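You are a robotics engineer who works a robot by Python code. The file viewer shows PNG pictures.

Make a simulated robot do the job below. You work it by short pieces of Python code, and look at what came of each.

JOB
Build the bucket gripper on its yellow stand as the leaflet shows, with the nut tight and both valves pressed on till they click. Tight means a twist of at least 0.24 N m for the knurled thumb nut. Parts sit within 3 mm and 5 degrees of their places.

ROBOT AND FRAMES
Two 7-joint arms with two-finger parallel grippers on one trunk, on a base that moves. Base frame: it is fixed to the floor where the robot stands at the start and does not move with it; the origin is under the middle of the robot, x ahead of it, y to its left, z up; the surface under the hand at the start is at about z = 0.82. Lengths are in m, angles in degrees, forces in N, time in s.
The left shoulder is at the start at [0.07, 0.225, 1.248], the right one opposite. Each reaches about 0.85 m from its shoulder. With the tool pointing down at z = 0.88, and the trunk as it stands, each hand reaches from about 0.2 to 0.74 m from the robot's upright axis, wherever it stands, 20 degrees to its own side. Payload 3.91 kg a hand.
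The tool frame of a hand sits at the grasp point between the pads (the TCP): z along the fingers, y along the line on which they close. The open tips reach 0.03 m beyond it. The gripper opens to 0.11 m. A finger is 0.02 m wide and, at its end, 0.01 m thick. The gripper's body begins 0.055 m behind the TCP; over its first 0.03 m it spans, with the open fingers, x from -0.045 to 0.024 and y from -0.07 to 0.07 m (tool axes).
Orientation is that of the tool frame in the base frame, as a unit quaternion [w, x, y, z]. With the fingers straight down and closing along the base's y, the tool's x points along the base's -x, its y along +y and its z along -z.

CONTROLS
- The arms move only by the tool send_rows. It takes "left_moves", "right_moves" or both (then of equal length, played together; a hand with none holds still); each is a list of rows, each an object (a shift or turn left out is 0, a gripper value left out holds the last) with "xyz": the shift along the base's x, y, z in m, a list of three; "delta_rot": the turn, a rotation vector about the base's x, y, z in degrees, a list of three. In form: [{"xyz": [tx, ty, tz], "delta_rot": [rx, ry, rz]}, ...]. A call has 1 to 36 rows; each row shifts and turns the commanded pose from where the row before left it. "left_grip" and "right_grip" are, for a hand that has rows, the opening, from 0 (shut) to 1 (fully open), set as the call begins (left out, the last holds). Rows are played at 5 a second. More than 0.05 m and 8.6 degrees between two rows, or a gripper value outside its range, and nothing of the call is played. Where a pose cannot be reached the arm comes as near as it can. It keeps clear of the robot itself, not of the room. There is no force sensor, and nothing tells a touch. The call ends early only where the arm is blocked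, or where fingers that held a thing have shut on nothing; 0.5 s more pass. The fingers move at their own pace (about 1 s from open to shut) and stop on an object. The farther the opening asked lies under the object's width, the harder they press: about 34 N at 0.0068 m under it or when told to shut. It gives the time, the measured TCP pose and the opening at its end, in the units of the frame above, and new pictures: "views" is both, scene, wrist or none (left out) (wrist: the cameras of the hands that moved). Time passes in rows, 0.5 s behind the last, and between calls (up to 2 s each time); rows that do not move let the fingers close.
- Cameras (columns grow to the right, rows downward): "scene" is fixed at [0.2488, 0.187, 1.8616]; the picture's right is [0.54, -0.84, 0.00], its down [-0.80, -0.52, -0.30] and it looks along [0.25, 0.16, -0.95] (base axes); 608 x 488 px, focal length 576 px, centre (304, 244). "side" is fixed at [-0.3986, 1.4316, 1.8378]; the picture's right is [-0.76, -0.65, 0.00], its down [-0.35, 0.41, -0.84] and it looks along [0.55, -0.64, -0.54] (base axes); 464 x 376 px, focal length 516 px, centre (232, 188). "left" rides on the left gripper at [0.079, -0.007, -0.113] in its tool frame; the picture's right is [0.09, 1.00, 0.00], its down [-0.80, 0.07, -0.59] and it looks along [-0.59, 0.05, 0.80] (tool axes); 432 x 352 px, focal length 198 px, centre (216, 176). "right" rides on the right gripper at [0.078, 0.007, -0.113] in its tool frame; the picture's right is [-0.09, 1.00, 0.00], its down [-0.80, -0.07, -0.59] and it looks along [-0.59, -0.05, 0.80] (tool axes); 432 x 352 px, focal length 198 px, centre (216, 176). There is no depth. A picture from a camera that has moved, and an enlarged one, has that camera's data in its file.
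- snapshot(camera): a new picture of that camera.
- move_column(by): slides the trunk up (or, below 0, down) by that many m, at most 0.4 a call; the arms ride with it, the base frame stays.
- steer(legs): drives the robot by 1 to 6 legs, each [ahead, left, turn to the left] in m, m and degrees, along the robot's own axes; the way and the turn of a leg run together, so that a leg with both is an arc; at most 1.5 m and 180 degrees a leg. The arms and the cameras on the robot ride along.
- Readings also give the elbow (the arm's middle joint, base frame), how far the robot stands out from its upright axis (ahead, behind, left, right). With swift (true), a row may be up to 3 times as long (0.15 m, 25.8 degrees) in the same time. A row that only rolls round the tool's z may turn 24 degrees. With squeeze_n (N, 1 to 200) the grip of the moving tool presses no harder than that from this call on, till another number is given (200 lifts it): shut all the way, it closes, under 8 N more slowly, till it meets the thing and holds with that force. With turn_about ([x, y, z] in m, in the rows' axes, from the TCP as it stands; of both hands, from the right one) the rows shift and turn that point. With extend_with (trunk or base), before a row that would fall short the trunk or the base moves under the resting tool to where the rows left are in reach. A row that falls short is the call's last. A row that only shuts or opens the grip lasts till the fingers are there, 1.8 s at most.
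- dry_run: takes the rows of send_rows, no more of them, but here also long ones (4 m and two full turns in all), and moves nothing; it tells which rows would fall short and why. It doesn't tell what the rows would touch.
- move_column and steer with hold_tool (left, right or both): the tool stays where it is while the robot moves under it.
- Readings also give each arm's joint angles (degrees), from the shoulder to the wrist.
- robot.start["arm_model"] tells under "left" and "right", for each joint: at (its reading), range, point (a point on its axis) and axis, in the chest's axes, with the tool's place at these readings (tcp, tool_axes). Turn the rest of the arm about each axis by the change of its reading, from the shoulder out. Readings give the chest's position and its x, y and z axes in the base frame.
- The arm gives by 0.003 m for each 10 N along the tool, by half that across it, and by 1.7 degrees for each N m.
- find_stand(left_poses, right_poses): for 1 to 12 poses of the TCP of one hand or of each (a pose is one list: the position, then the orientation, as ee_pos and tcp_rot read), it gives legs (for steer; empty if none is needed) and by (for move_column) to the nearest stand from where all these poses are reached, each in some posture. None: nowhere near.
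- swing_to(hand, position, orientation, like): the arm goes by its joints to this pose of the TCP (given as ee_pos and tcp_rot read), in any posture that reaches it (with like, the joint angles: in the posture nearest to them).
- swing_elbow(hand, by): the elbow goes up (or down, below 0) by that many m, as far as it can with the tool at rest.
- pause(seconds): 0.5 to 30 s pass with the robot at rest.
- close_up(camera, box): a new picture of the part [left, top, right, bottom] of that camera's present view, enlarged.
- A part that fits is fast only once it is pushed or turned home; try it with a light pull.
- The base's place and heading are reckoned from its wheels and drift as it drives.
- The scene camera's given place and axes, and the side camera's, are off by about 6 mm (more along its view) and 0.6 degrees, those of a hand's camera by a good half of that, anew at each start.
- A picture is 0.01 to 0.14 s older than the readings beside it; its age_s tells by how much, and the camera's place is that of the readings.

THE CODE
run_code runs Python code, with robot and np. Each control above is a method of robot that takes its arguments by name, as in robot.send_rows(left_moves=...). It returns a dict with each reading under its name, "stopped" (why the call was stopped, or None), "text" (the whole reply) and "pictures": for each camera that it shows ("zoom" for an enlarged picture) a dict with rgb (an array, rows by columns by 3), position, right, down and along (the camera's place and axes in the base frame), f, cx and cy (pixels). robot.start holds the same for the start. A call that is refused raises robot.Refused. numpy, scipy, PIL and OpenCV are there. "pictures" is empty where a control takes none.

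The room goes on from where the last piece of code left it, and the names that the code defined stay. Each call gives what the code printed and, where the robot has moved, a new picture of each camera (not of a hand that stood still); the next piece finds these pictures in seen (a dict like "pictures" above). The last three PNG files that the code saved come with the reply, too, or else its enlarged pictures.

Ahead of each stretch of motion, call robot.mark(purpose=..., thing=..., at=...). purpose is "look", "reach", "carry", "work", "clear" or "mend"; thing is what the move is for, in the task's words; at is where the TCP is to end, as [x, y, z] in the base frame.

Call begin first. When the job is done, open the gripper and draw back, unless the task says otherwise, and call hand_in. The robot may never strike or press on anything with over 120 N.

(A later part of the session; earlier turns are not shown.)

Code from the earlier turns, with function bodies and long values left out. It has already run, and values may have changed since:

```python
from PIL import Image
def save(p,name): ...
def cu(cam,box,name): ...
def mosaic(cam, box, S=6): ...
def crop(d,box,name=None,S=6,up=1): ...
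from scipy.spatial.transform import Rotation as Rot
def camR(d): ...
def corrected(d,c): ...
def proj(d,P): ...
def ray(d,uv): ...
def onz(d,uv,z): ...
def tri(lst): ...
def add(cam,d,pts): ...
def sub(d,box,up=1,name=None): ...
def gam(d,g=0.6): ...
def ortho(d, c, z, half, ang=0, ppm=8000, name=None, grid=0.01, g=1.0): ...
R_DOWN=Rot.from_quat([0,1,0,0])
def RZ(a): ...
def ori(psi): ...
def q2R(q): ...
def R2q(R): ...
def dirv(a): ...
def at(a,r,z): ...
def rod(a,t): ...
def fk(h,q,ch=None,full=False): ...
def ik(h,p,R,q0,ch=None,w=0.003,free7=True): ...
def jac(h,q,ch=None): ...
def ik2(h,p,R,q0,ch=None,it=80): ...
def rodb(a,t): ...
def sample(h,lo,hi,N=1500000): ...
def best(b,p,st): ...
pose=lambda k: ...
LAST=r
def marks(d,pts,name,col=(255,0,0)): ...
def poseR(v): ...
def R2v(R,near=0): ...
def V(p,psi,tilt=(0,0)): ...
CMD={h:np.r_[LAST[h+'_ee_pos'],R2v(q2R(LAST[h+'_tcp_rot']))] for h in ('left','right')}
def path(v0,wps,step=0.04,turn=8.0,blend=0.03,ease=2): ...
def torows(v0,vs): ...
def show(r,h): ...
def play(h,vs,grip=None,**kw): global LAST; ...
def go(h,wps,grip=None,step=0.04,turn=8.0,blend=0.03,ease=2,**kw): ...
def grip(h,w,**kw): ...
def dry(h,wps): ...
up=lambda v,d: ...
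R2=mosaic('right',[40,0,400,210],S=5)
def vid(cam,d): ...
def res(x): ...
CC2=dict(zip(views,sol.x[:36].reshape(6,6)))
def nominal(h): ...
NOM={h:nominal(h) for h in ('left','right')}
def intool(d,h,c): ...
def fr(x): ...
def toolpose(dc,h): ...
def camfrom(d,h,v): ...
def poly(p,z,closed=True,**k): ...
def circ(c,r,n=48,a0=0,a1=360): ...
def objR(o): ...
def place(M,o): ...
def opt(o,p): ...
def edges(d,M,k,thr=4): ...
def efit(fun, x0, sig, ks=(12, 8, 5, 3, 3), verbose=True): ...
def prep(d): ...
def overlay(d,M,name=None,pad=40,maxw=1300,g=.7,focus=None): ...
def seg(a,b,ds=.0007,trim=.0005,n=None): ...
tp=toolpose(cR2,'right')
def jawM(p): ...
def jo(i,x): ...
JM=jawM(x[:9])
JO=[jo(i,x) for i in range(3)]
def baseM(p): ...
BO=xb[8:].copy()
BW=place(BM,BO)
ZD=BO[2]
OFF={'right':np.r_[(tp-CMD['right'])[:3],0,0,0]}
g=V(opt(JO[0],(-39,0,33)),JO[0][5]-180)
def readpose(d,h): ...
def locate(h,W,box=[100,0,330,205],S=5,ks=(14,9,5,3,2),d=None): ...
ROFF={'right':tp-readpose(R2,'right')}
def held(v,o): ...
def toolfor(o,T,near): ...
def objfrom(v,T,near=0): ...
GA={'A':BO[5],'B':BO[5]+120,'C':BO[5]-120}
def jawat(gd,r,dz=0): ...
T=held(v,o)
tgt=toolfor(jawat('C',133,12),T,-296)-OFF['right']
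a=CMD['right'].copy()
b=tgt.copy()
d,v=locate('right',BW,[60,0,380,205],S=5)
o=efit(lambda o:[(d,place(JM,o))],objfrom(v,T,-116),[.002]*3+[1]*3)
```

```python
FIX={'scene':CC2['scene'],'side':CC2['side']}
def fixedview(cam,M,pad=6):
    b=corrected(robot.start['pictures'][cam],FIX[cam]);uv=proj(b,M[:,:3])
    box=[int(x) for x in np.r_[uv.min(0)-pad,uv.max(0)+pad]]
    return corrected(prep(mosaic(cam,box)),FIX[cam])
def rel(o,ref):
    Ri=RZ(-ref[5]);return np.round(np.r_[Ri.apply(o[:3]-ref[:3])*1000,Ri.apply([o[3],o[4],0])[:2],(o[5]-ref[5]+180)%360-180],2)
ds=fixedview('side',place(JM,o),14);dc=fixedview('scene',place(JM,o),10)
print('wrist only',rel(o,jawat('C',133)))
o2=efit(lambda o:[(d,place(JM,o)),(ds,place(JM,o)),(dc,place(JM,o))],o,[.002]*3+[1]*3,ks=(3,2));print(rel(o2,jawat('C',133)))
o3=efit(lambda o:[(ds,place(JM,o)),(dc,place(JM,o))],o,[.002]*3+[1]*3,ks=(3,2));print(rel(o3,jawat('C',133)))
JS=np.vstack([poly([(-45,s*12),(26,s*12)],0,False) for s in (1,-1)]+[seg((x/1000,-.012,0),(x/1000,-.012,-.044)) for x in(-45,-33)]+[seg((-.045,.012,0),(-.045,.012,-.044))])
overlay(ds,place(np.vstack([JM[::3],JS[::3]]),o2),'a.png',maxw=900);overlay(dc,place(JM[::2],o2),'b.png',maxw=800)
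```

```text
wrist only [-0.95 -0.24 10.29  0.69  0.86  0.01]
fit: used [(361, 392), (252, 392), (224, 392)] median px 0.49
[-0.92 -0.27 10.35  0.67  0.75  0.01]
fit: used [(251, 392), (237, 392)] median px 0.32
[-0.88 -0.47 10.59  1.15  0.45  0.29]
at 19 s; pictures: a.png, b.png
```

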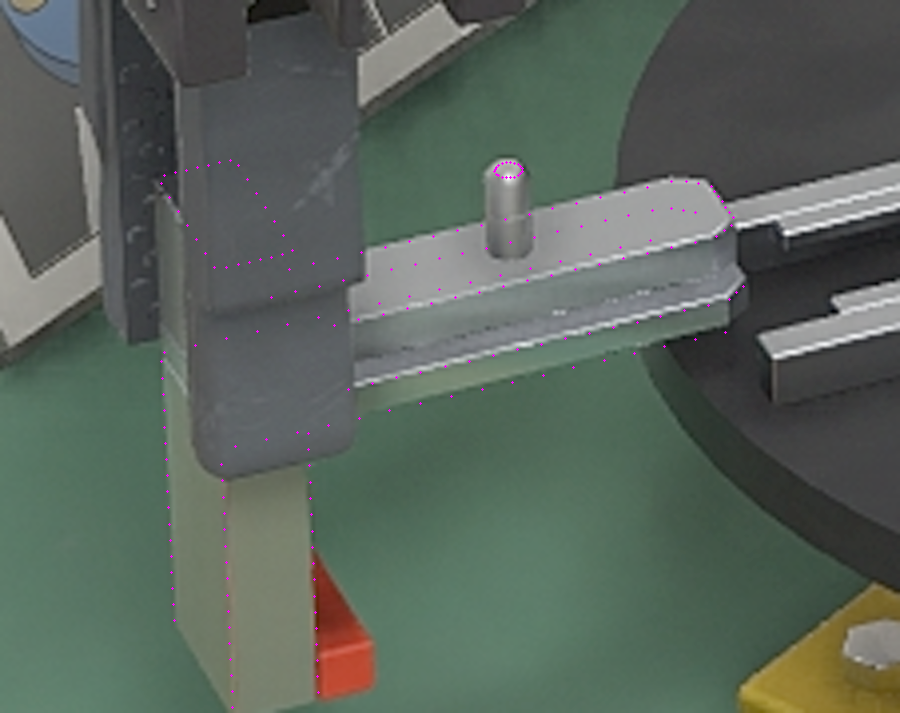

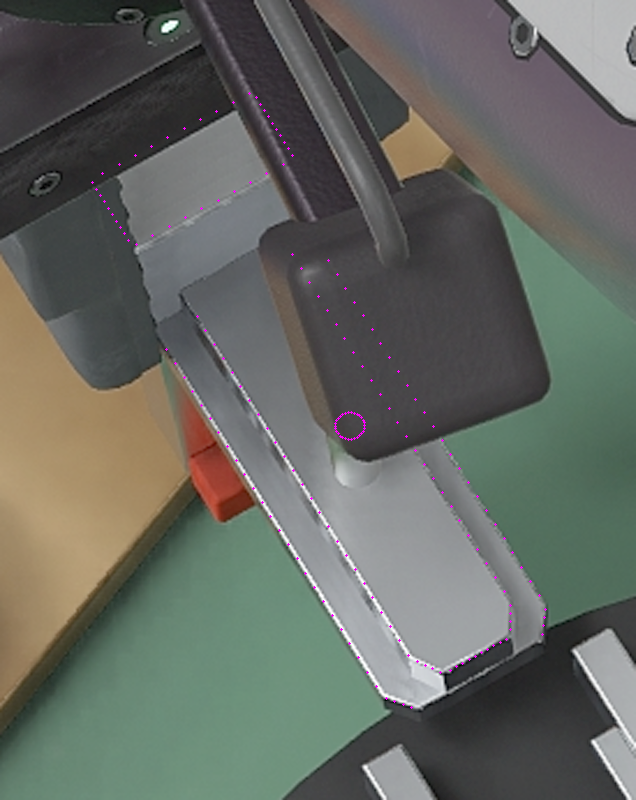

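```python
def cmdfor(h,o_new,o_now,v_now):
    return toolfor(o_new,held(v_now,o_now),CMD[h][5])-(v_now-CMD[h])
w=[cmdfor('right',jawat('C',r,z),o2,v) for r,z in ((133,0.1),(124,0.1))]
go('right',w,step=0.006,blend=0.004,ease=1)
def see_jaw(gd,T,side=True):
    d,v=locate('right',BW,[100,0,330,180],S=5)
    o=efit(lambda o:[(d,place(JM,o))],objfrom(v,T,GA[gd]-180),[.002]*3+[1]*3)
    print('jaw in guide (-r, lateral, z, roll, pitch, yaw)',rel(o,jawat(gd,0)))
    ims=[overlay(d,np.vstack([place(JM,o),BW])[::2],maxw=700,focus=place(JM,o),pad=110)]
    if side:
        ds=fixedview('side',place(JM,o),12);ims.append(overlay(ds,place(JM[::4],o),maxw=700))
    sheet(ims,'a.png')
    return d,v,o
def sheet(ims,name):
    H=max(i.shape[0] for i in ims);Image.fromarray(np.hstack([np.pad(i,((0,H-i.shape[0]),(0,4),(0,0))) for i in ims])).save(name)
T=held(v,o2)
d,v,o=see_jaw('C',T)
```

```text
t 20.1 stopped None | meas [   0.568     0.5011    0.9382    0.2318    0.2785 -296.4022] | meas-cmd mm [-0.3  0.2  1.4] [ 0.06 -0.09 -0.11] | open 0.0236 | q [85.7, -13.1, -115.8, 60.8, -65.8, 8.3, 102.7] chest z 1.3466
fit: used [(239, 1236)] median px 0.29
tool [   0.5667    0.4998    0.942     0.2992    0.3395 -296.2995] true-cmd [-1.57 -1.07  5.22] [ 0.13 -0.03 -0.01] true-read [-0.12 -0.94  1.3 ] [-0.05  0.03  0.09]
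fit: used [(386, 392)] median px 0.52
jaw in guide (-r, lateral, z, roll, pitch, yaw) [-122.15   -0.47    1.86   -0.28   -0.22   -0.01]
at 20 s; pictures: scene, right, side, a.png
```

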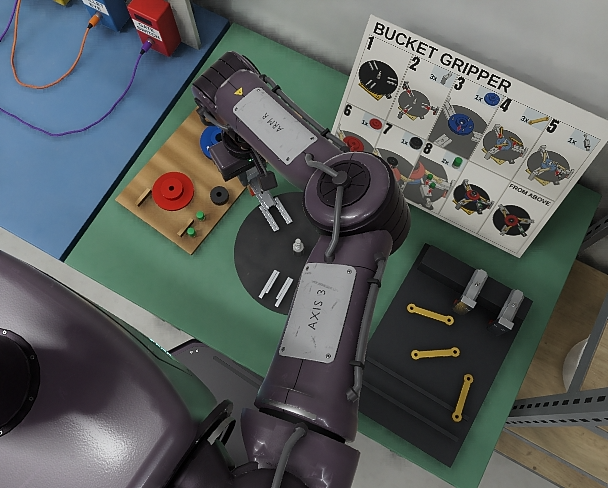

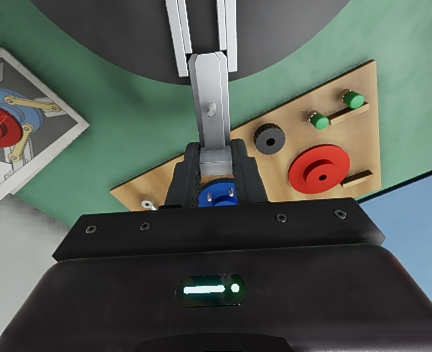

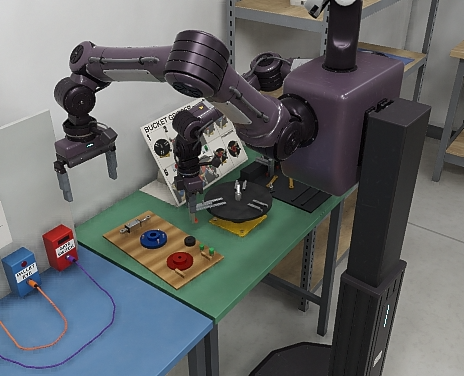

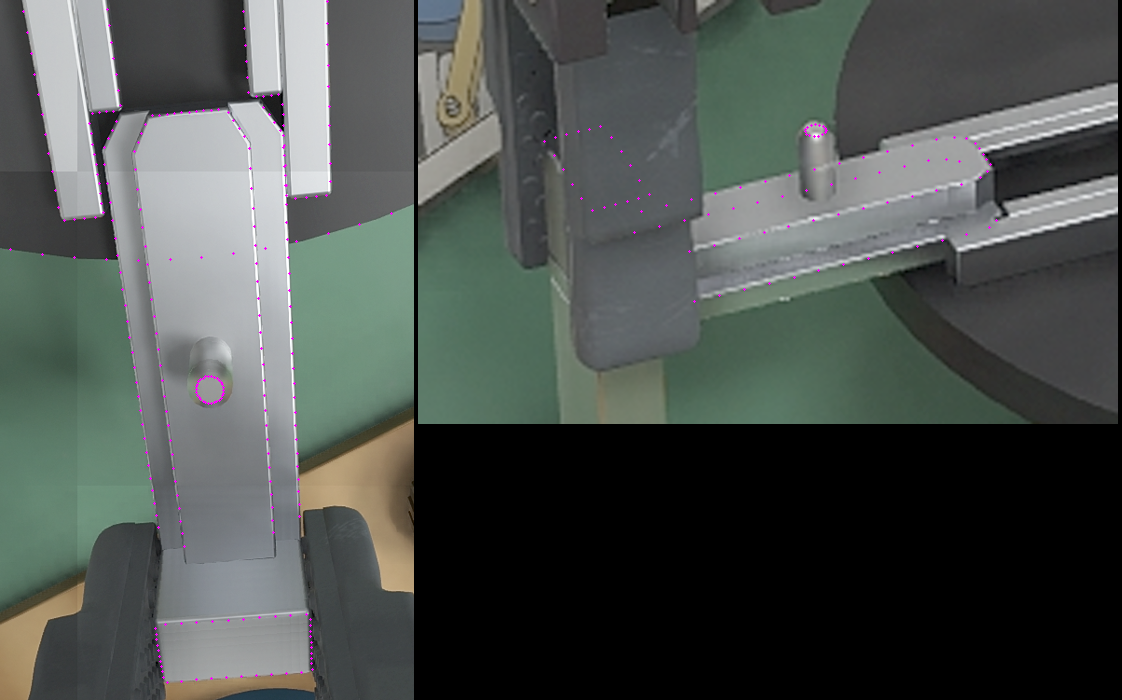

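```python
play('right',[CMD['right']+np.r_[0,0,-.002,0,0,0]])
d,v,o=see_jaw('C',T,side=False)
```

```text
t 20.8 stopped None | meas [   0.5689    0.5019    0.9374    0.2688    0.4363 -296.4022] | meas-cmd mm [0.6 1.  2.6] [ 0.1   0.06 -0.11] | open 0.0236 | q [85.4, -13.3, -116.0, 60.2, -65.6, 8.4, 102.4] chest z 1.3466
fit: used [(235, 1236)] median px 0.49
tool [   0.5674    0.5001    0.9396    0.2783    0.3278 -296.3609] true-cmd [-0.87 -0.76  4.81] [ 0.11 -0.05 -0.07] true-read [-0.37  0.38  2.59] [-0.06  0.04  0.03]
fit: used [(390, 392)] median px 0.53
jaw in guide (-r, lateral, z, roll, pitch, yaw) [-122.84   -0.04   -0.74   -0.36   -0.13   -0.23]
at 21 s; pictures: scene, side, a.png
```

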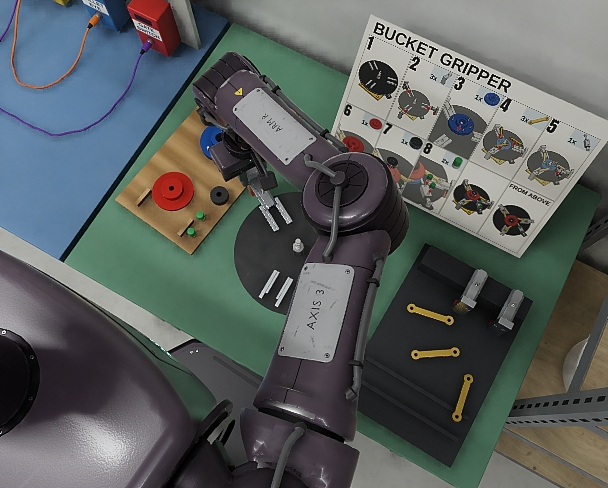

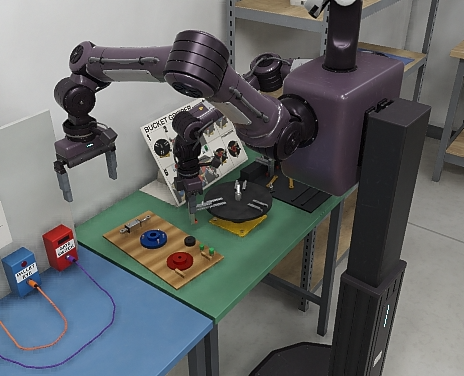

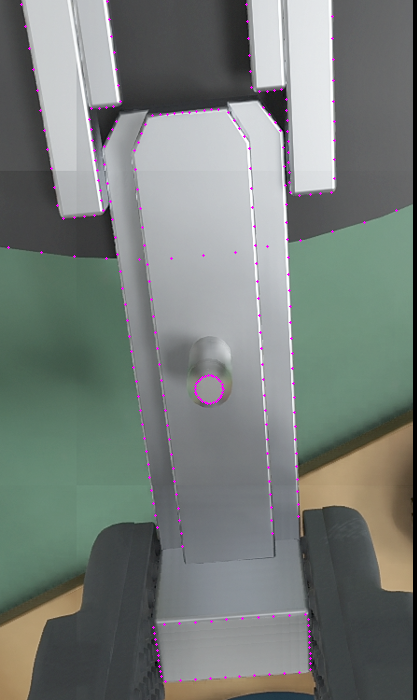

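```python
robot.mark(purpose='work',thing='first jaw',at=list(toolfor(jawat('C',85),T,-296)[:3]))
def slide(gd,mm,dz=0,step=0.006):
    go('right',[CMD['right']+np.r_[-dirv(GA[gd])*mm/1000+[0,0,dz/1000],0,0,0]],step=step,ease=1)
slide('C',6)
d,v,o=see_jaw('C',T,side=False)
rr=-rel(o,jawat('C',0))[0]
if rr<120:
    slide('C',rr-86)
    d,v,o=see_jaw('C',T)
```

```text
t 21.6 stopped None | meas [   0.5654    0.497     0.9362    0.2688    0.4363 -296.4022] | meas-cmd mm [-0.2  1.5  1.4] [ 0.1   0.06 -0.11] | open 0.0236 | q [85.5, -12.2, -115.7, 61.9, -65.6, 7.6, 102.9] chest z 1.3466
fit: used [(255, 1236)] median px 0.29
tool [   0.5648    0.4958    0.9396    0.2751    0.3729 -296.3504] true-cmd [-0.77  0.29  4.85] [ 0.1  -0.   -0.06] true-read [-0.68 -0.61  3.57] [-0.07  0.02  0.1 ]
fit: used [(371, 392)] median px 0.58
jaw in guide (-r, lateral, z, roll, pitch, yaw) [-117.77   -0.41   -0.64   -0.29   -0.21   -0.08]
t 23.3 stopped None | meas [   0.5521    0.4679    0.9366    0.2688    0.4363 -296.4022] | meas-cmd mm [0.6 0.8 1.8] [ 0.1   0.06 -0.11] | open 0.0236 | q [86.2, -5.3, -114.6, 72.1, -65.3, 3.8, 105.2] chest z 1.3466
fit: used [(365, 1236)] median px 0.3
tool [   0.5506    0.4667    0.9397    0.3014    0.1945 -296.4102] true-cmd [-0.87 -0.38  4.92] [ 0.13 -0.18 -0.12] true-read [-0.85 -0.4   3.38] [-0.01 -0.   -0.03]
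fit: used [(329, 392)] median px 0.49
jaw in guide (-r, lateral, z, roll, pitch, yaw) [-85.42  -0.35  -0.67  -0.71  -0.12  -0.48]
at 23 s; pictures: scene, right, side, a.png
```

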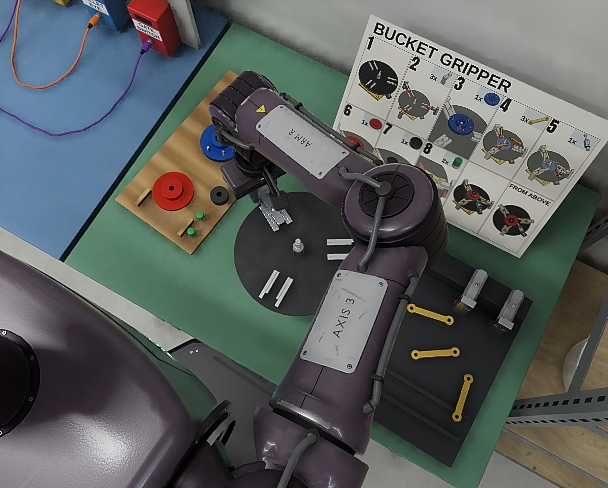

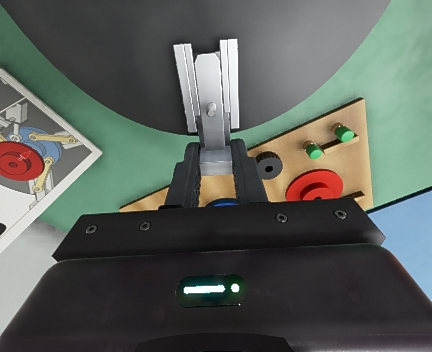

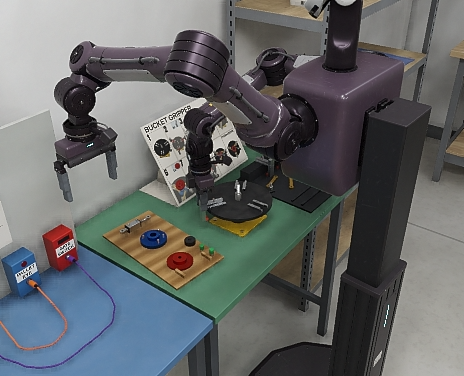

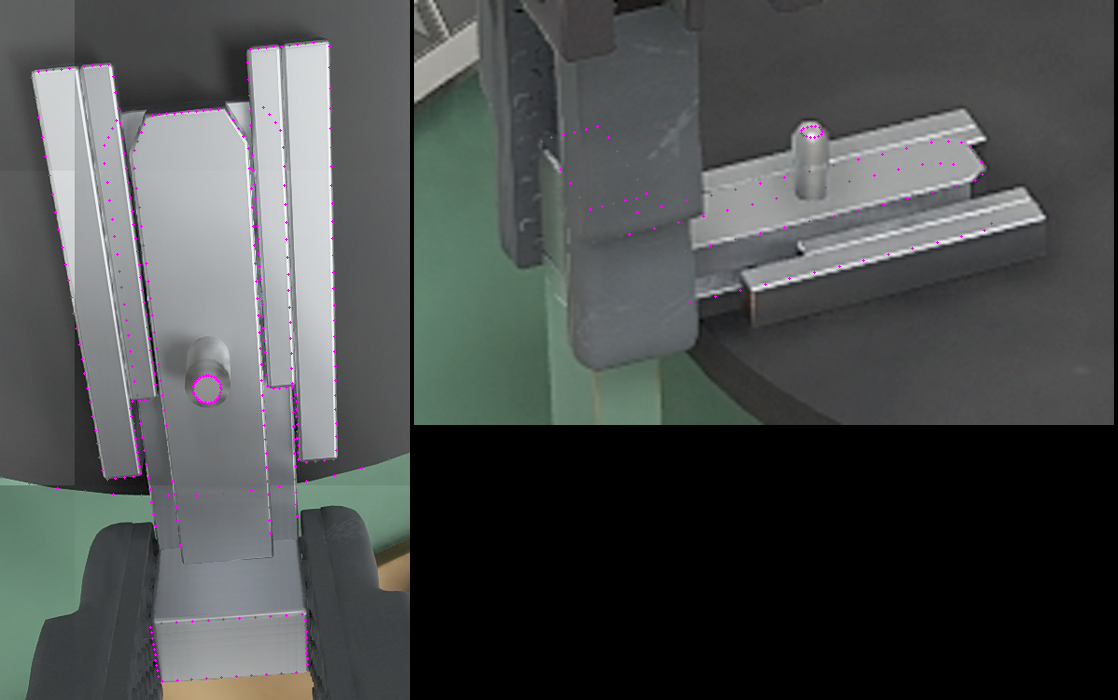

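```python
robot.mark(purpose='clear',thing='first jaw',at=list(CMD['right'][:3]+[0,0,.06]))
grip('right',0.045)
d,v,o=see_jaw('C',T,side=False);JC=o
OFF['right']=np.r_[-.0002,-.0004,.0044,0,0,0]
g=V(opt(JO[1],(-39,0,33)),JO[1][5]-180)
robot.mark(purpose='reach',thing='second jaw',at=list(g[:3]))
a=CMD['right'].copy();a[2]=1.005;hv=up(g-OFF['right'],.04);b=hv.copy();b[2]=1.005
go('right',[a,b,hv],blend=0.03)
d,v=locate('right',np.vstack([place(JM,o) for o in JO[1:]]),[140,0,380,180],S=5)
overlay(d,np.vstack([place(JM,o) for o in JO[1:]]),'b.png',maxw=600)
```

```text
t 24.3 stopped None | meas [   0.55      0.468     0.9351    0.2688    0.4363 -296.4022] | meas-cmd mm [-1.5  0.9  0.3] [ 0.1   0.06 -0.11] | open 0.0443 | q [86.1, -5.3, -114.6, 72.2, -65.4, 3.7, 105.3] chest z 1.3465
fit: used [(368, 1236)] median px 0.35
tool [   0.5497    0.4661    0.9387    0.2059    0.2797 -296.429 ] true-cmd [-1.74 -0.93  3.95] [ 0.04 -0.09 -0.13] true-read [-0.64 -0.69  3.48] [-0.04 -0.07  0.14]
fit: used [(349, 392)] median px 0.49
jaw in guide (-r, lateral, z, roll, pitch, yaw) [-84.26  -0.36  -0.67  -0.23   0.04  -0.44]
t 29.3 stopped None | meas [   0.5759    0.0654    0.945     0.3392    0.4618 -178.8541] | meas-cmd mm [-0.4 -0.   2.2] [0.34 0.46 0.03] | open 0.0443 | q [94.7, 54.0, -123.4, 91.4, -60.4, 2.4, -54.3] chest z 1.3477
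fit: used [(765, 784)] median px 0.48
tool [   0.5764    0.0644    0.9486    0.4287    0.5996 -178.6719] true-cmd [ 0.09 -1.03  5.8 ] [0.43 0.6  0.21] true-read [ 0.04 -1.96  2.18] [ 0.03 -0.01  0.13]
at 29 s; pictures: scene, right, side, a.png, b.png
```

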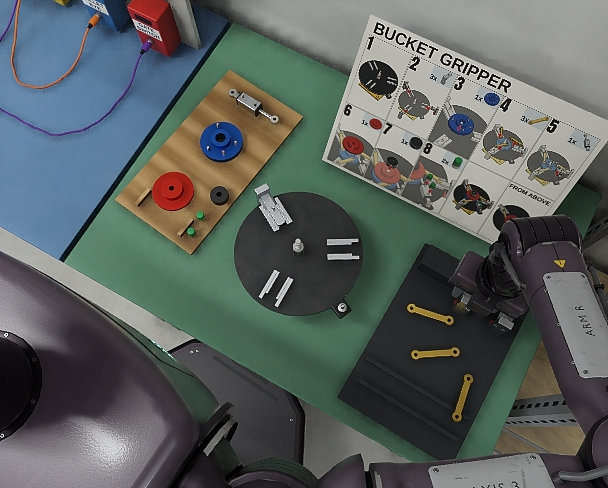

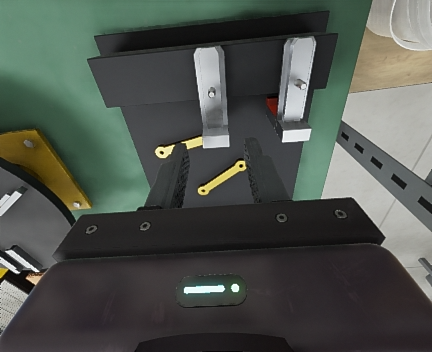

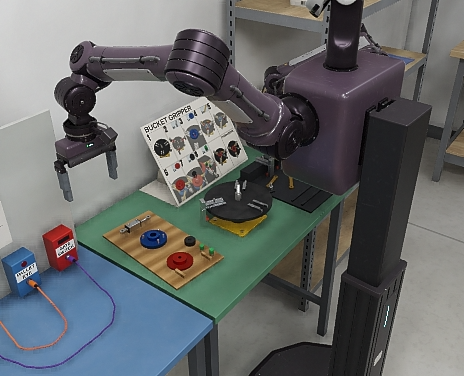

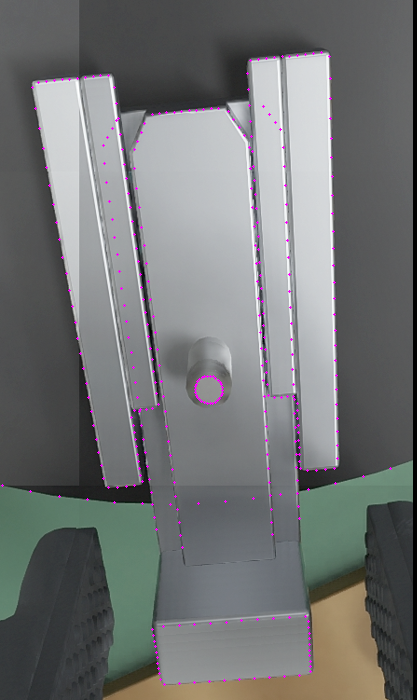

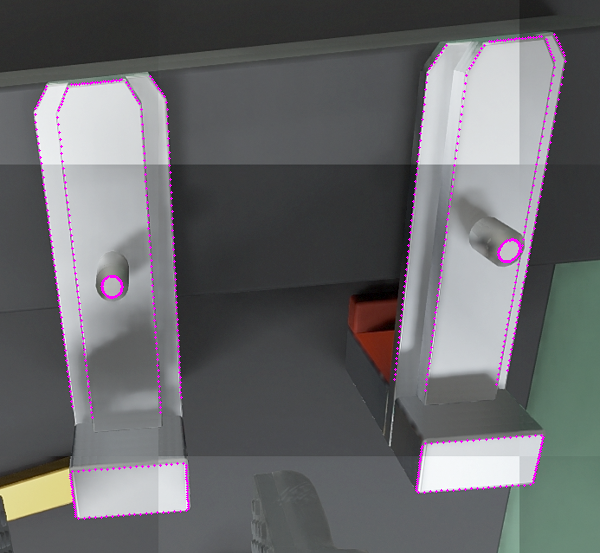

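```python
OFF['right']=np.r_[-.0001,-.0006,.0048,.2,.45,.15]
def down_grip(h,v,w=0.0,**kw):
    go(h,[v-OFF[h]],step=0.02,ease=1);grip(h,w,**kw)
down_grip('right',g)
d,v=locate('right',np.vstack([place(JM,JO[2]),BW]),[0,0,380,205],S=4)
o=efit(lambda o:[(d,place(JM,o))],JO[1],[.002]*3+[1]*3);print(rel(o,JO[1]))
T=held(v,o)
assert .022<LAST['right_opening']<.025
tgt=toolfor(jawat('B',133,11),T,-56)-OFF['right'];print(tgt)
robot.mark(purpose='carry',thing='second jaw',at=list(toolfor(jawat('B',85),T,-56)[:3]))
a=CMD['right'].copy();a[2]=0.995;b=tgt.copy();b[2]=0.995
go('right',[a,b,tgt],blend=0.03)
d,v,o=see_jaw('B',T)
```

```text
t 30.4 stopped None | meas [   0.5759    0.0662    0.9039    0.1173   -0.2278 -178.625 ] | meas-cmd mm [-0.3  0.6  1.5] [0.32 0.22 0.4 ] | open 0.0443 | q [88.9, 51.5, -124.0, 87.3, -54.8, 0.8, -55.2] chest z 1.3477
t 31.4 stopped None | meas [   0.5761    0.066     0.9044    0.1159   -0.1132 -178.625 ] | meas-cmd mm [-0.1  0.4  2. ] [0.32 0.34 0.4 ] | open 0.0236 | q [88.9, 51.4, -123.9, 87.1, -55.0, 0.9, -55.3] chest z 1.3477
fit: used [(374, 1628)] median px 0.48
tool [   0.5768    0.0648    0.9072   -0.021     0.1209 -178.7824] true-cmd [ 0.58 -0.78  4.88] [0.18 0.57 0.25] true-read [ 0.04 -1.5   3.85] [-0.07  0.06 -0.  ]
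fit: used [(367, 392)] median px 0.48
[ 0.58 -0.04 -0.04 -0.1  -0.23  0.06]
[  0.5907   0.213    0.9466  -0.5314  -0.5771 -56.5316]
t 35.9 stopped None | meas [  0.5892   0.214    0.9484  -0.5803  -0.5989 -56.3067] | meas-cmd mm [-1.5  1.   1.8] [-0.05 -0.02  0.22] | open 0.0236 | q [98.9, 30.5, -129.3, 93.4, -55.1, 4.7, -151.8] chest z 1.3485
fit: used [(187, 1236)] median px 0.28
tool [  0.5885   0.214    0.9512  -0.6322  -0.6963 -56.3686] true-cmd [-2.16  0.95  4.62] [-0.1  -0.12  0.16] true-read [ 0.6  -0.17  3.87] [0.04 0.01 0.04]
fit: used [(371, 392)] median px 0.52
jaw in guide (-r, lateral, z, roll, pitch, yaw) [-131.14    0.68   10.3    -0.31    1.      0.17]
at 36 s; pictures: scene, right, side, a.png
```

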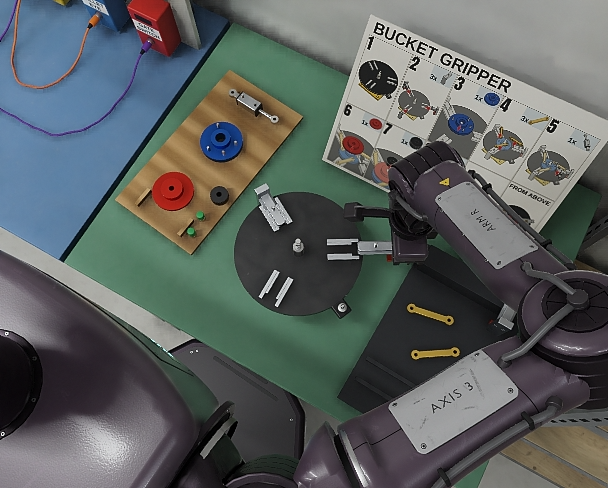

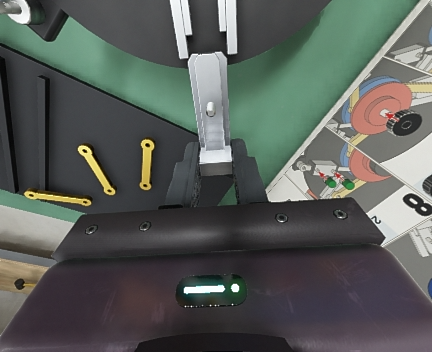

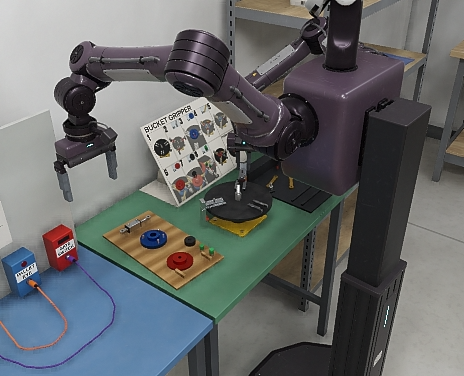

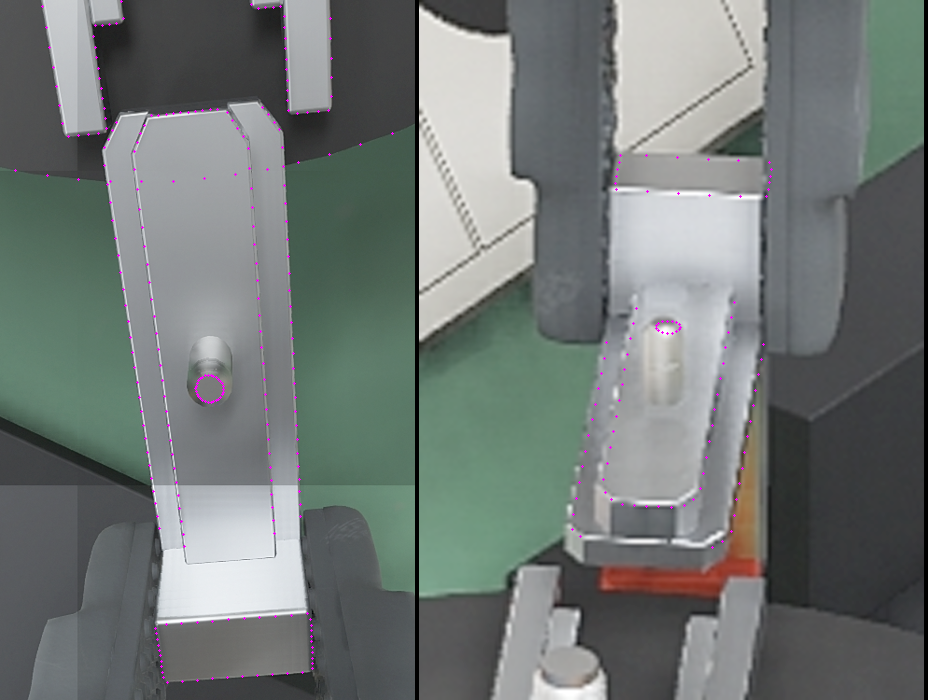

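```python
d,v,o=see_jaw('B',T,side=False)
MM=np.vstack([place(JM,o),BW])
ds=fixedview('side',MM,3);dc=fixedview('scene',MM,3)
for dd in (ds,dc):
    c=efit(lambda c:[(corrected(dd,c),BW)],np.zeros(6),[.001]*3+[0]*3,ks=(3,2));print(c*1000)
o3=efit(lambda o:[(ds,place(JM,o)),(dc,place(JM,o))],o,[.002]*3+[1]*3,ks=(3,2));print(rel(o3,jawat('B',0)))
oc=efit(lambda o:[(ds,place(JM,o)),(dc,place(JM,o))],JC,[.002]*3+[1]*3,ks=(3,2));print(rel(oc,jawat('C',0)))
sheet([overlay(dd,MM[::2],focus=place(JM,o),maxw=700) for dd in (ds,dc)],'a.png')
```

```text
fit: used [(189, 1236)] median px 0.27
tool [  0.5885   0.214    0.9513  -0.6372  -0.6935 -56.3653] true-cmd [-2.16  0.96  4.63] [-0.11 -0.12  0.17] true-read [ 0.61 -0.16  3.88] [0.03 0.01 0.04]
fit: used [(371, 392)] median px 0.52
jaw in guide (-r, lateral, z, roll, pitch, yaw) [-131.12    0.67   10.33   -0.3     0.96    0.17]
fit: used [(1078, 1236)] median px 0.26
[0.2361 0.0525 3.1167 0.     0.     0.    ]
fit: used [(1150, 1236)] median px 0.26
[ 0.1001 -0.0227 -0.3294  0.      0.      0.    ]
fit: used [(362, 392), (287, 392)] median px 0.46
[-131.13    0.4    10.86   -0.24    1.31    0.13]
fit: used [(295, 392), (296, 392)] median px 0.48
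[-84.28  -0.21  -0.67   0.24  -0.09  -0.32]
at 36 s; pictures: a.png
```

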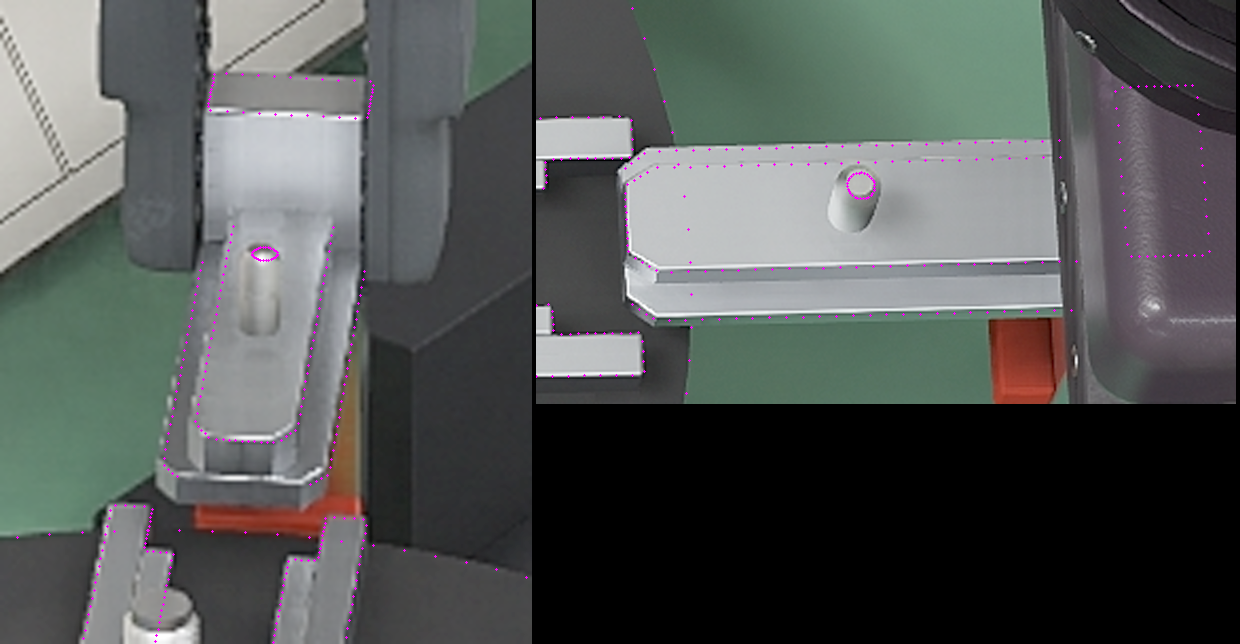

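```python
def insert_jaw(gd,v,o):
    T=held(v,o)
    w=[cmdfor('right',jawat(gd,r,z),o,v) for r,z in ((132.5,-1.4),(125,-1.4))]
    go('right',w,step=0.007,blend=0.004,ease=1)
    d,v,o=see_jaw(gd,T,side=False);e=rel(o,jawat(gd,0))
    if e[2]-30*np.radians(e[4])>-0.1 or abs(e[4])>.8: print('not flat yet');return T,v,o
    robot.mark(purpose='work',thing='jaw',at=list(toolfor(jawat(gd,85),T,0)[:3]))
    slide(gd,-e[0]-116,dz=0.2)
    d,v,o=see_jaw(gd,T,side=False);e=rel(o,jawat(gd,0))
    if -e[0]<119.5:
        slide(gd,-e[0]-85.7,dz=0.4,step=.008)
        d,v,o=see_jaw(gd,T)
    return T,v,o
T,v,o=insert_jaw('B',v,(o+o3)/2)
```

```text
t 37.0 stopped None | meas [  0.587    0.2199   0.9364   0.1084   0.2019 -56.4618] | meas-cmd mm [-1.1  2.   2.5] [-0.16 -0.07  0.22] | open 0.0236 | q [97.0, 29.7, -129.3, 91.9, -53.9, 5.1, -152.2] chest z 1.3486
fit: used [(205, 1236)] median px 0.48
tool [  0.5863   0.2193   0.9395   0.1105   0.1812 -56.4389] true-cmd [-1.86  1.38  5.67] [-0.16 -0.1   0.24] true-read [-0.08  0.26  3.41] [ 0.07  0.01 -0.01]
fit: used [(369, 392)] median px 0.5
jaw in guide (-r, lateral, z, roll, pitch, yaw) [-124.85   -0.26   -0.65   -0.01   -0.09    0.14]
t 37.9 stopped None | meas [  0.5821   0.2258   0.9365   0.2168   0.4039 -56.4618] | meas-cmd mm [-1.1  0.5  2.4] [-0.05  0.13  0.22] | open 0.0236 | q [96.9, 29.1, -128.8, 92.5, -54.2, 4.8, -151.2] chest z 1.3485
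fit: used [(242, 1236)] median px 0.49
tool [  0.582    0.2262   0.9396   0.1396   0.3456 -56.3408] true-cmd [-1.27  0.91  5.49] [-0.13  0.07  0.34] true-read [ 0.06 -1.26  3.57] [0.06 0.   0.01]
fit: used [(352, 392)] median px 0.49
jaw in guide (-r, lateral, z, roll, pitch, yaw) [-116.69   -0.34   -0.58    0.15   -0.14    0.28]
t 39.3 stopped None | meas [  0.5662   0.2532   0.9355   0.0074   0.2561 -56.4618] | meas-cmd mm [0.1 2.1 1. ] [-0.26 -0.02  0.22] | open 0.0236 | q [96.2, 27.1, -127.3, 95.5, -55.2, 2.5, -146.6] chest z 1.3485
fit: used [(367, 1236)] median px 0.28
tool [  0.5644   0.2525   0.9398   0.0553   0.211  -56.3681] true-cmd [-1.67  1.43  5.32] [-0.21 -0.07  0.31] true-read [ 0.72 -0.9   3.7 ] [ 0.03 -0.08 -0.  ]
fit: used [(316, 392)] median px 0.55
jaw in guide (-r, lateral, z, roll, pitch, yaw) [-85.15  -0.77  -0.49  -1.1    0.05  -0.36]
at 39 s; pictures: scene, right, side, a.png
```

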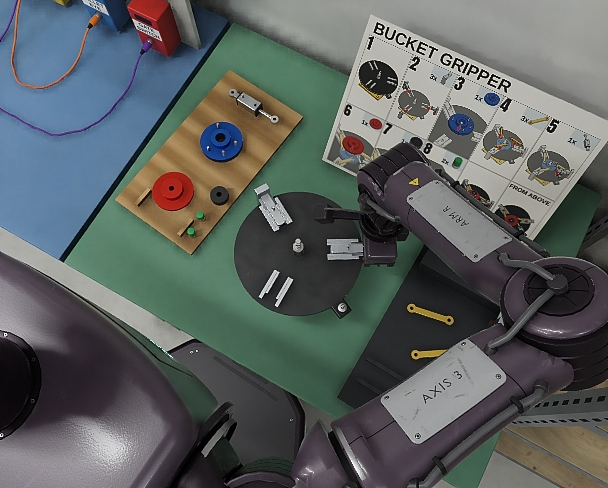

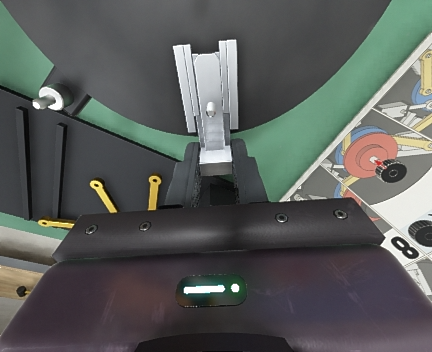

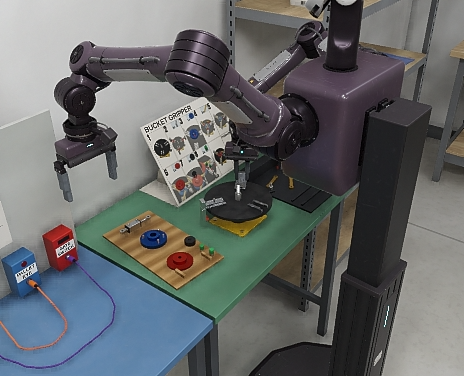

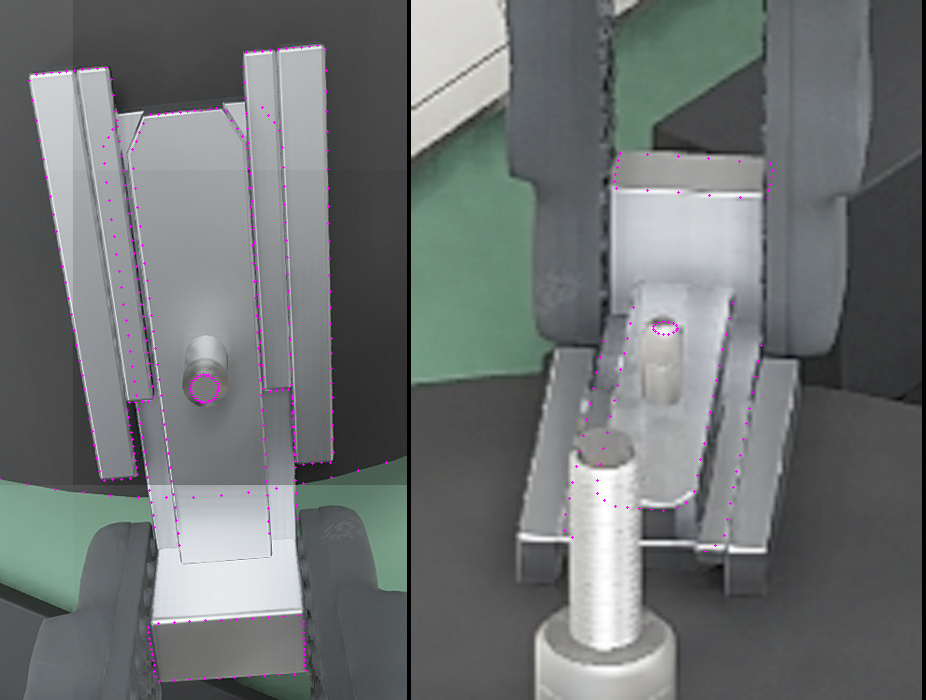

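```python
robot.mark(purpose='clear',thing='second jaw',at=list(CMD['right'][:3]+[0,0,.05]))
grip('right',0.045)
d,v,o=see_jaw('B',T,side=False);JB=o
g=V(opt(JO[2],(-39,0,33)),JO[2][5]-180)
robot.mark(purpose='reach',thing='third jaw',at=list(g[:3]))
a=CMD['right'].copy();a[2]=0.99;hv=up(g-OFF['right'],.038);b=hv.copy();b[2]=0.98
go('right',[a,b,hv],blend=0.025)
d,v=locate('right',place(JM,JO[2]),[140,0,300,180],S=5)
overlay(d,place(JM,JO[2]),'b.png',maxw=500);print(v-g)
if np.linalg.norm((v-g)[:2])<.003:
    OFF['right'][:3]=.5*OFF['right'][:3]+.5*(v-CMD['right'])[:3]
    down_grip('right',g)
    assert .022<LAST['right_opening']<.025
    d=prep(mosaic('right',[140,0,300,180],5));v=readpose(d,'right')+ROFF['right'];d=camfrom(d,'right',v)
    o=efit(lambda o:[(d,place(JM,o))],objfrom(v,T,0),[.002]*3+[1]*3);print(rel(o,JO[2]));T=held(v,o)
    OFF['right']=np.r_[-.001,0,.0046,0,.1,.2]
    tgt=toolfor(jawat('A',134,12),T,-176)-OFF['right'];print(tgt)
    a=CMD['right'].copy();a[2]=1.025;b=tgt.copy();b[2]=1.025
    dry('right',[a,b,tgt])
```

```text
t 40.7 stopped None | meas [  0.5651   0.2531   0.9371  -0.0935   0.3103 -56.4618] | meas-cmd mm [-1.   2.   2.6] [-0.36  0.03  0.22] | open 0.0448 | q [96.1, 27.1, -127.4, 95.4, -55.1, 2.5, -146.7] chest z 1.3467
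fit: used [(368, 1236)] median px 0.27
tool [  0.5647   0.2521   0.9388  -0.0352   0.2537 -56.3905] true-cmd [-1.36  1.    4.31] [-0.3  -0.02  0.29] true-read [-0.9   1.01  3.9 ] [ 0.01 -0.01 -0.  ]
fit: used [(319, 392)] median px 0.74
jaw in guide (-r, lateral, z, roll, pitch, yaw) [-85.01  -0.42  -0.54  -0.36   0.22  -0.03]
t 45.1 stopped None | meas [   0.5764   -0.0046    0.9405   -0.113    -0.23   -179.1979] | meas-cmd mm [-1.5 -0.5  0.2] [ 0.09  0.22 -0.11] | open 0.0448 | q [91.8, 60.4, -120.3, 85.2, -61.0, 2.9, -65.7] chest z 1.3477
fit: used [(386, 392)] median px 0.29
tool [   0.5771   -0.0049    0.9439   -0.0431   -0.1008 -179.4247] true-cmd [-0.84 -0.75  3.59] [ 0.16  0.35 -0.33] true-read [-0.05 -0.55  3.35] [ 0.06  0.05 -0.19]
[-0.0007 -0.0002  0.0368 -0.0431 -0.1008 -0.4828]
t 46.6 stopped None | meas [   0.5767   -0.0041    0.9022   -0.1128   -0.2301 -179.0833] | meas-cmd mm [-1.6 -0.  -0.8] [0.09 0.22 0.01] | open 0.0448 | q [88.0, 57.2, -122.9, 81.3, -55.2, 3.6, -65.5] chest z 1.3465
t 47.7 stopped None | meas [   0.5766   -0.0051    0.9048    0.0032   -0.4583 -179.1979] | meas-cmd mm [-1.7 -1.   1.8] [ 0.2  -0.01 -0.11] | open 0.0234 | q [88.0, 57.5, -122.9, 81.7, -55.0, 3.3, -65.5] chest z 1.3466
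fit: used [(372, 392)] median px 0.32
[ 0.92 -0.27  1.66  0.04 -0.44  0.5 ]
[   0.3231    0.3447    0.9474   -0.0709    0.0228 -177.3072]
3 every row is in reach
at 48 s; pictures: scene, right, side, a.png, b.png
```

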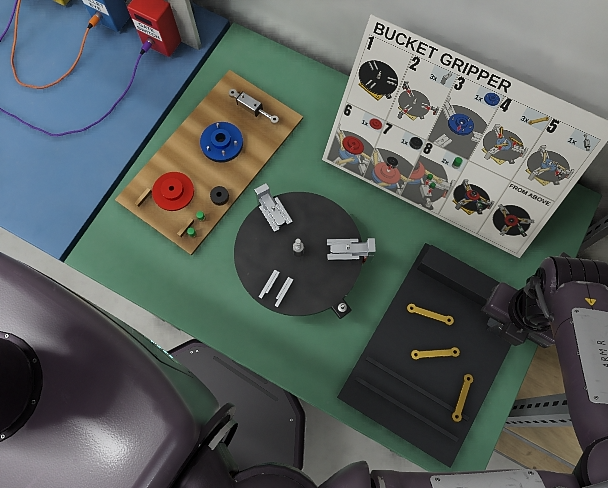

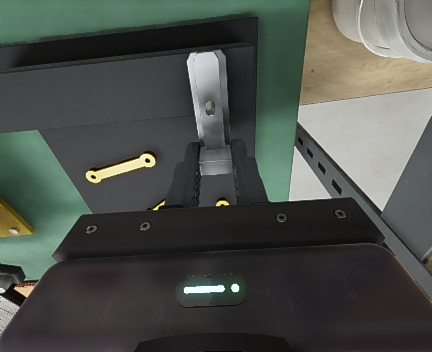

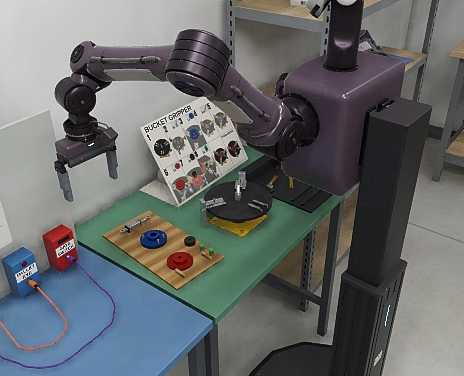

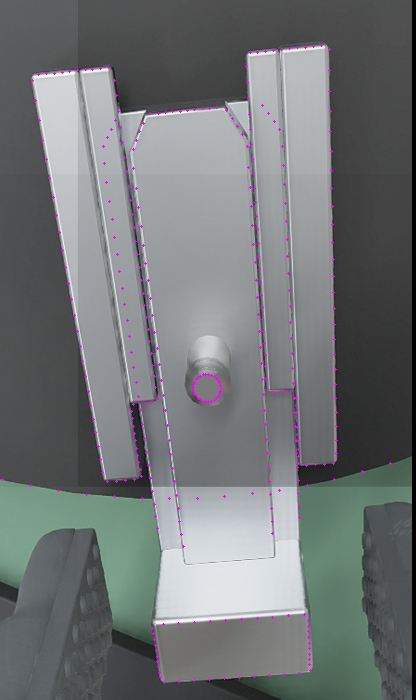

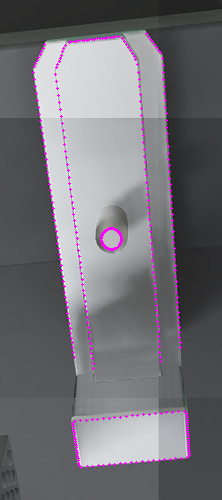

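```python
ROFF['right']=np.r_[-.0001,-.0006,.0033,0,0,.04]
robot.mark(purpose='carry',thing='third jaw',at=list(toolfor(jawat('A',85),T,-176)[:3]))
go('right',[a,b,tgt],blend=0.04)
d,v,o=see_jaw('A',T)
```

```text
t 51.9 stopped None | meas [   0.3219    0.3471    0.9486   -0.0082    0.3436 -177.2503] | meas-cmd mm [-1.2  2.4  1.2] [0.06 0.32 0.06] | open 0.0234 | q [87.6, 12.4, -121.2, 128.9, -65.4, -21.0, 19.4] chest z 1.3492
fit: used [(155, 1236)] median px 0.46
tool [   0.3224    0.3457    0.9517    0.1307    0.3968 -177.2014] true-cmd [-0.68  0.99  4.32] [0.2  0.37 0.11] true-read [ 0.13 -0.57  3.9 ] [-0.04 -0.05  0.01]
fit: used [(374, 392)] median px 0.51
jaw in guide (-r, lateral, z, roll, pitch, yaw) [-133.9     1.08   11.27    0.31    0.43   -0.09]
at 52 s; pictures: scene, right, side, a.png
```

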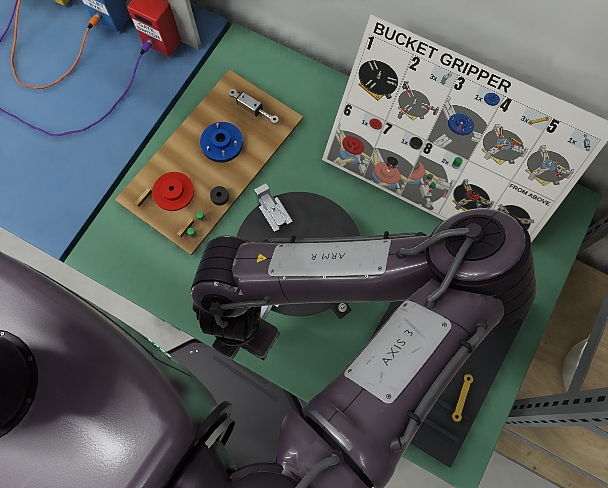

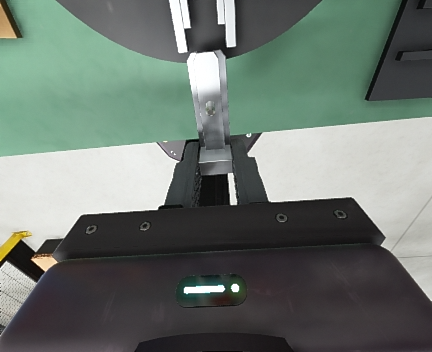

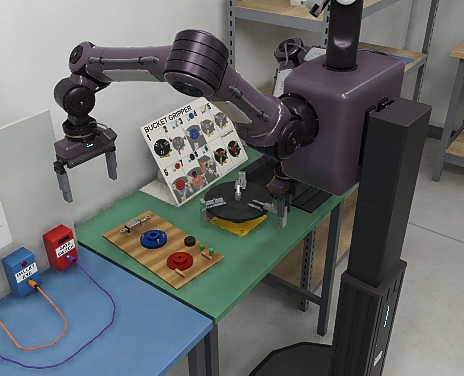

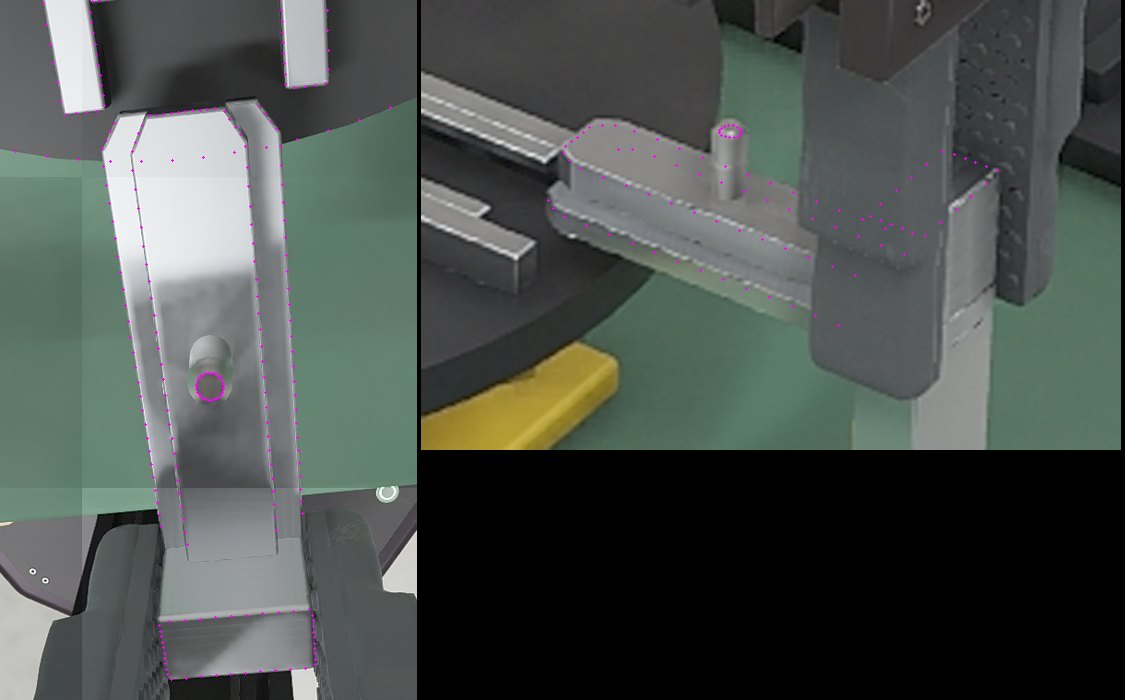

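```python
T,v,o=insert_jaw('A',v,o)
```

```text
t 53.7 stopped None | meas [   0.3317    0.345     0.9369    0.1231   -0.3407 -177.1358] | meas-cmd mm [-0.1  0.7  2.5] [0.48 0.08 0.08] | open 0.0234 | q [86.6, 12.7, -122.7, 126.4, -63.9, -22.5, 16.3] chest z 1.3492
fit: used [(173, 1236)] median px 0.34
tool [   0.3315    0.3452    0.939    -0.0651   -0.4625 -177.0758] true-cmd [-0.29  0.92  4.57] [ 0.29 -0.04  0.14] true-read [ 0.46 -1.37  2.75] [-0.07 -0.21 -0.05]
fit: used [(375, 392)] median px 0.36
jaw in guide (-r, lateral, z, roll, pitch, yaw) [-124.83   -0.02   -1.53   -0.12    0.04   -0.3 ]
t 54.5 stopped None | meas [   0.3394    0.3461    0.9359    0.1176   -0.1114 -176.9068] | meas-cmd mm [-1.2  1.3  1.3] [0.47 0.31 0.31] | open 0.0234 | q [87.0, 13.4, -122.5, 125.6, -63.5, -21.4, 14.6] chest z 1.3491
fit: used [(203, 1236)] median px 0.29
tool [   0.3394    0.3455    0.9396   -0.06     -0.0361 -176.9389] true-cmd [-1.22  0.68  4.98] [0.3  0.39 0.27] true-read [-0.03 -0.74  3.63] [-0.14 -0.1  -0.04]
fit: used [(357, 392)] median px 0.48
jaw in guide (-r, lateral, z, roll, pitch, yaw) [-116.81   -0.14   -0.65   -0.16    0.09   -0.28]
t 55.9 stopped None | meas [   0.3698    0.3478    0.9369    0.1176   -0.1114 -176.9068] | meas-cmd mm [-1.9  1.   1.9] [0.47 0.31 0.31] | open 0.0234 | q [88.2, 15.3, -121.8, 121.7, -62.5, -18.1, 9.1] chest z 1.3492
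fit: used [(351, 1236)] median px 0.6
tool [   0.37      0.3471    0.9395   -0.0001   -0.4751 -176.8142] true-cmd [-1.65  0.37  4.44] [ 0.36 -0.05  0.4 ] true-read [-0.17 -1.82  3.34] [-0.1  -0.35  0.07]
fit: used [(341, 392)] median px 0.51
jaw in guide (-r, lateral, z, roll, pitch, yaw) [-85.86  -0.33  -0.41  -0.12  -0.4   -0.14]
at 56 s; pictures: scene, right, side, a.png
```

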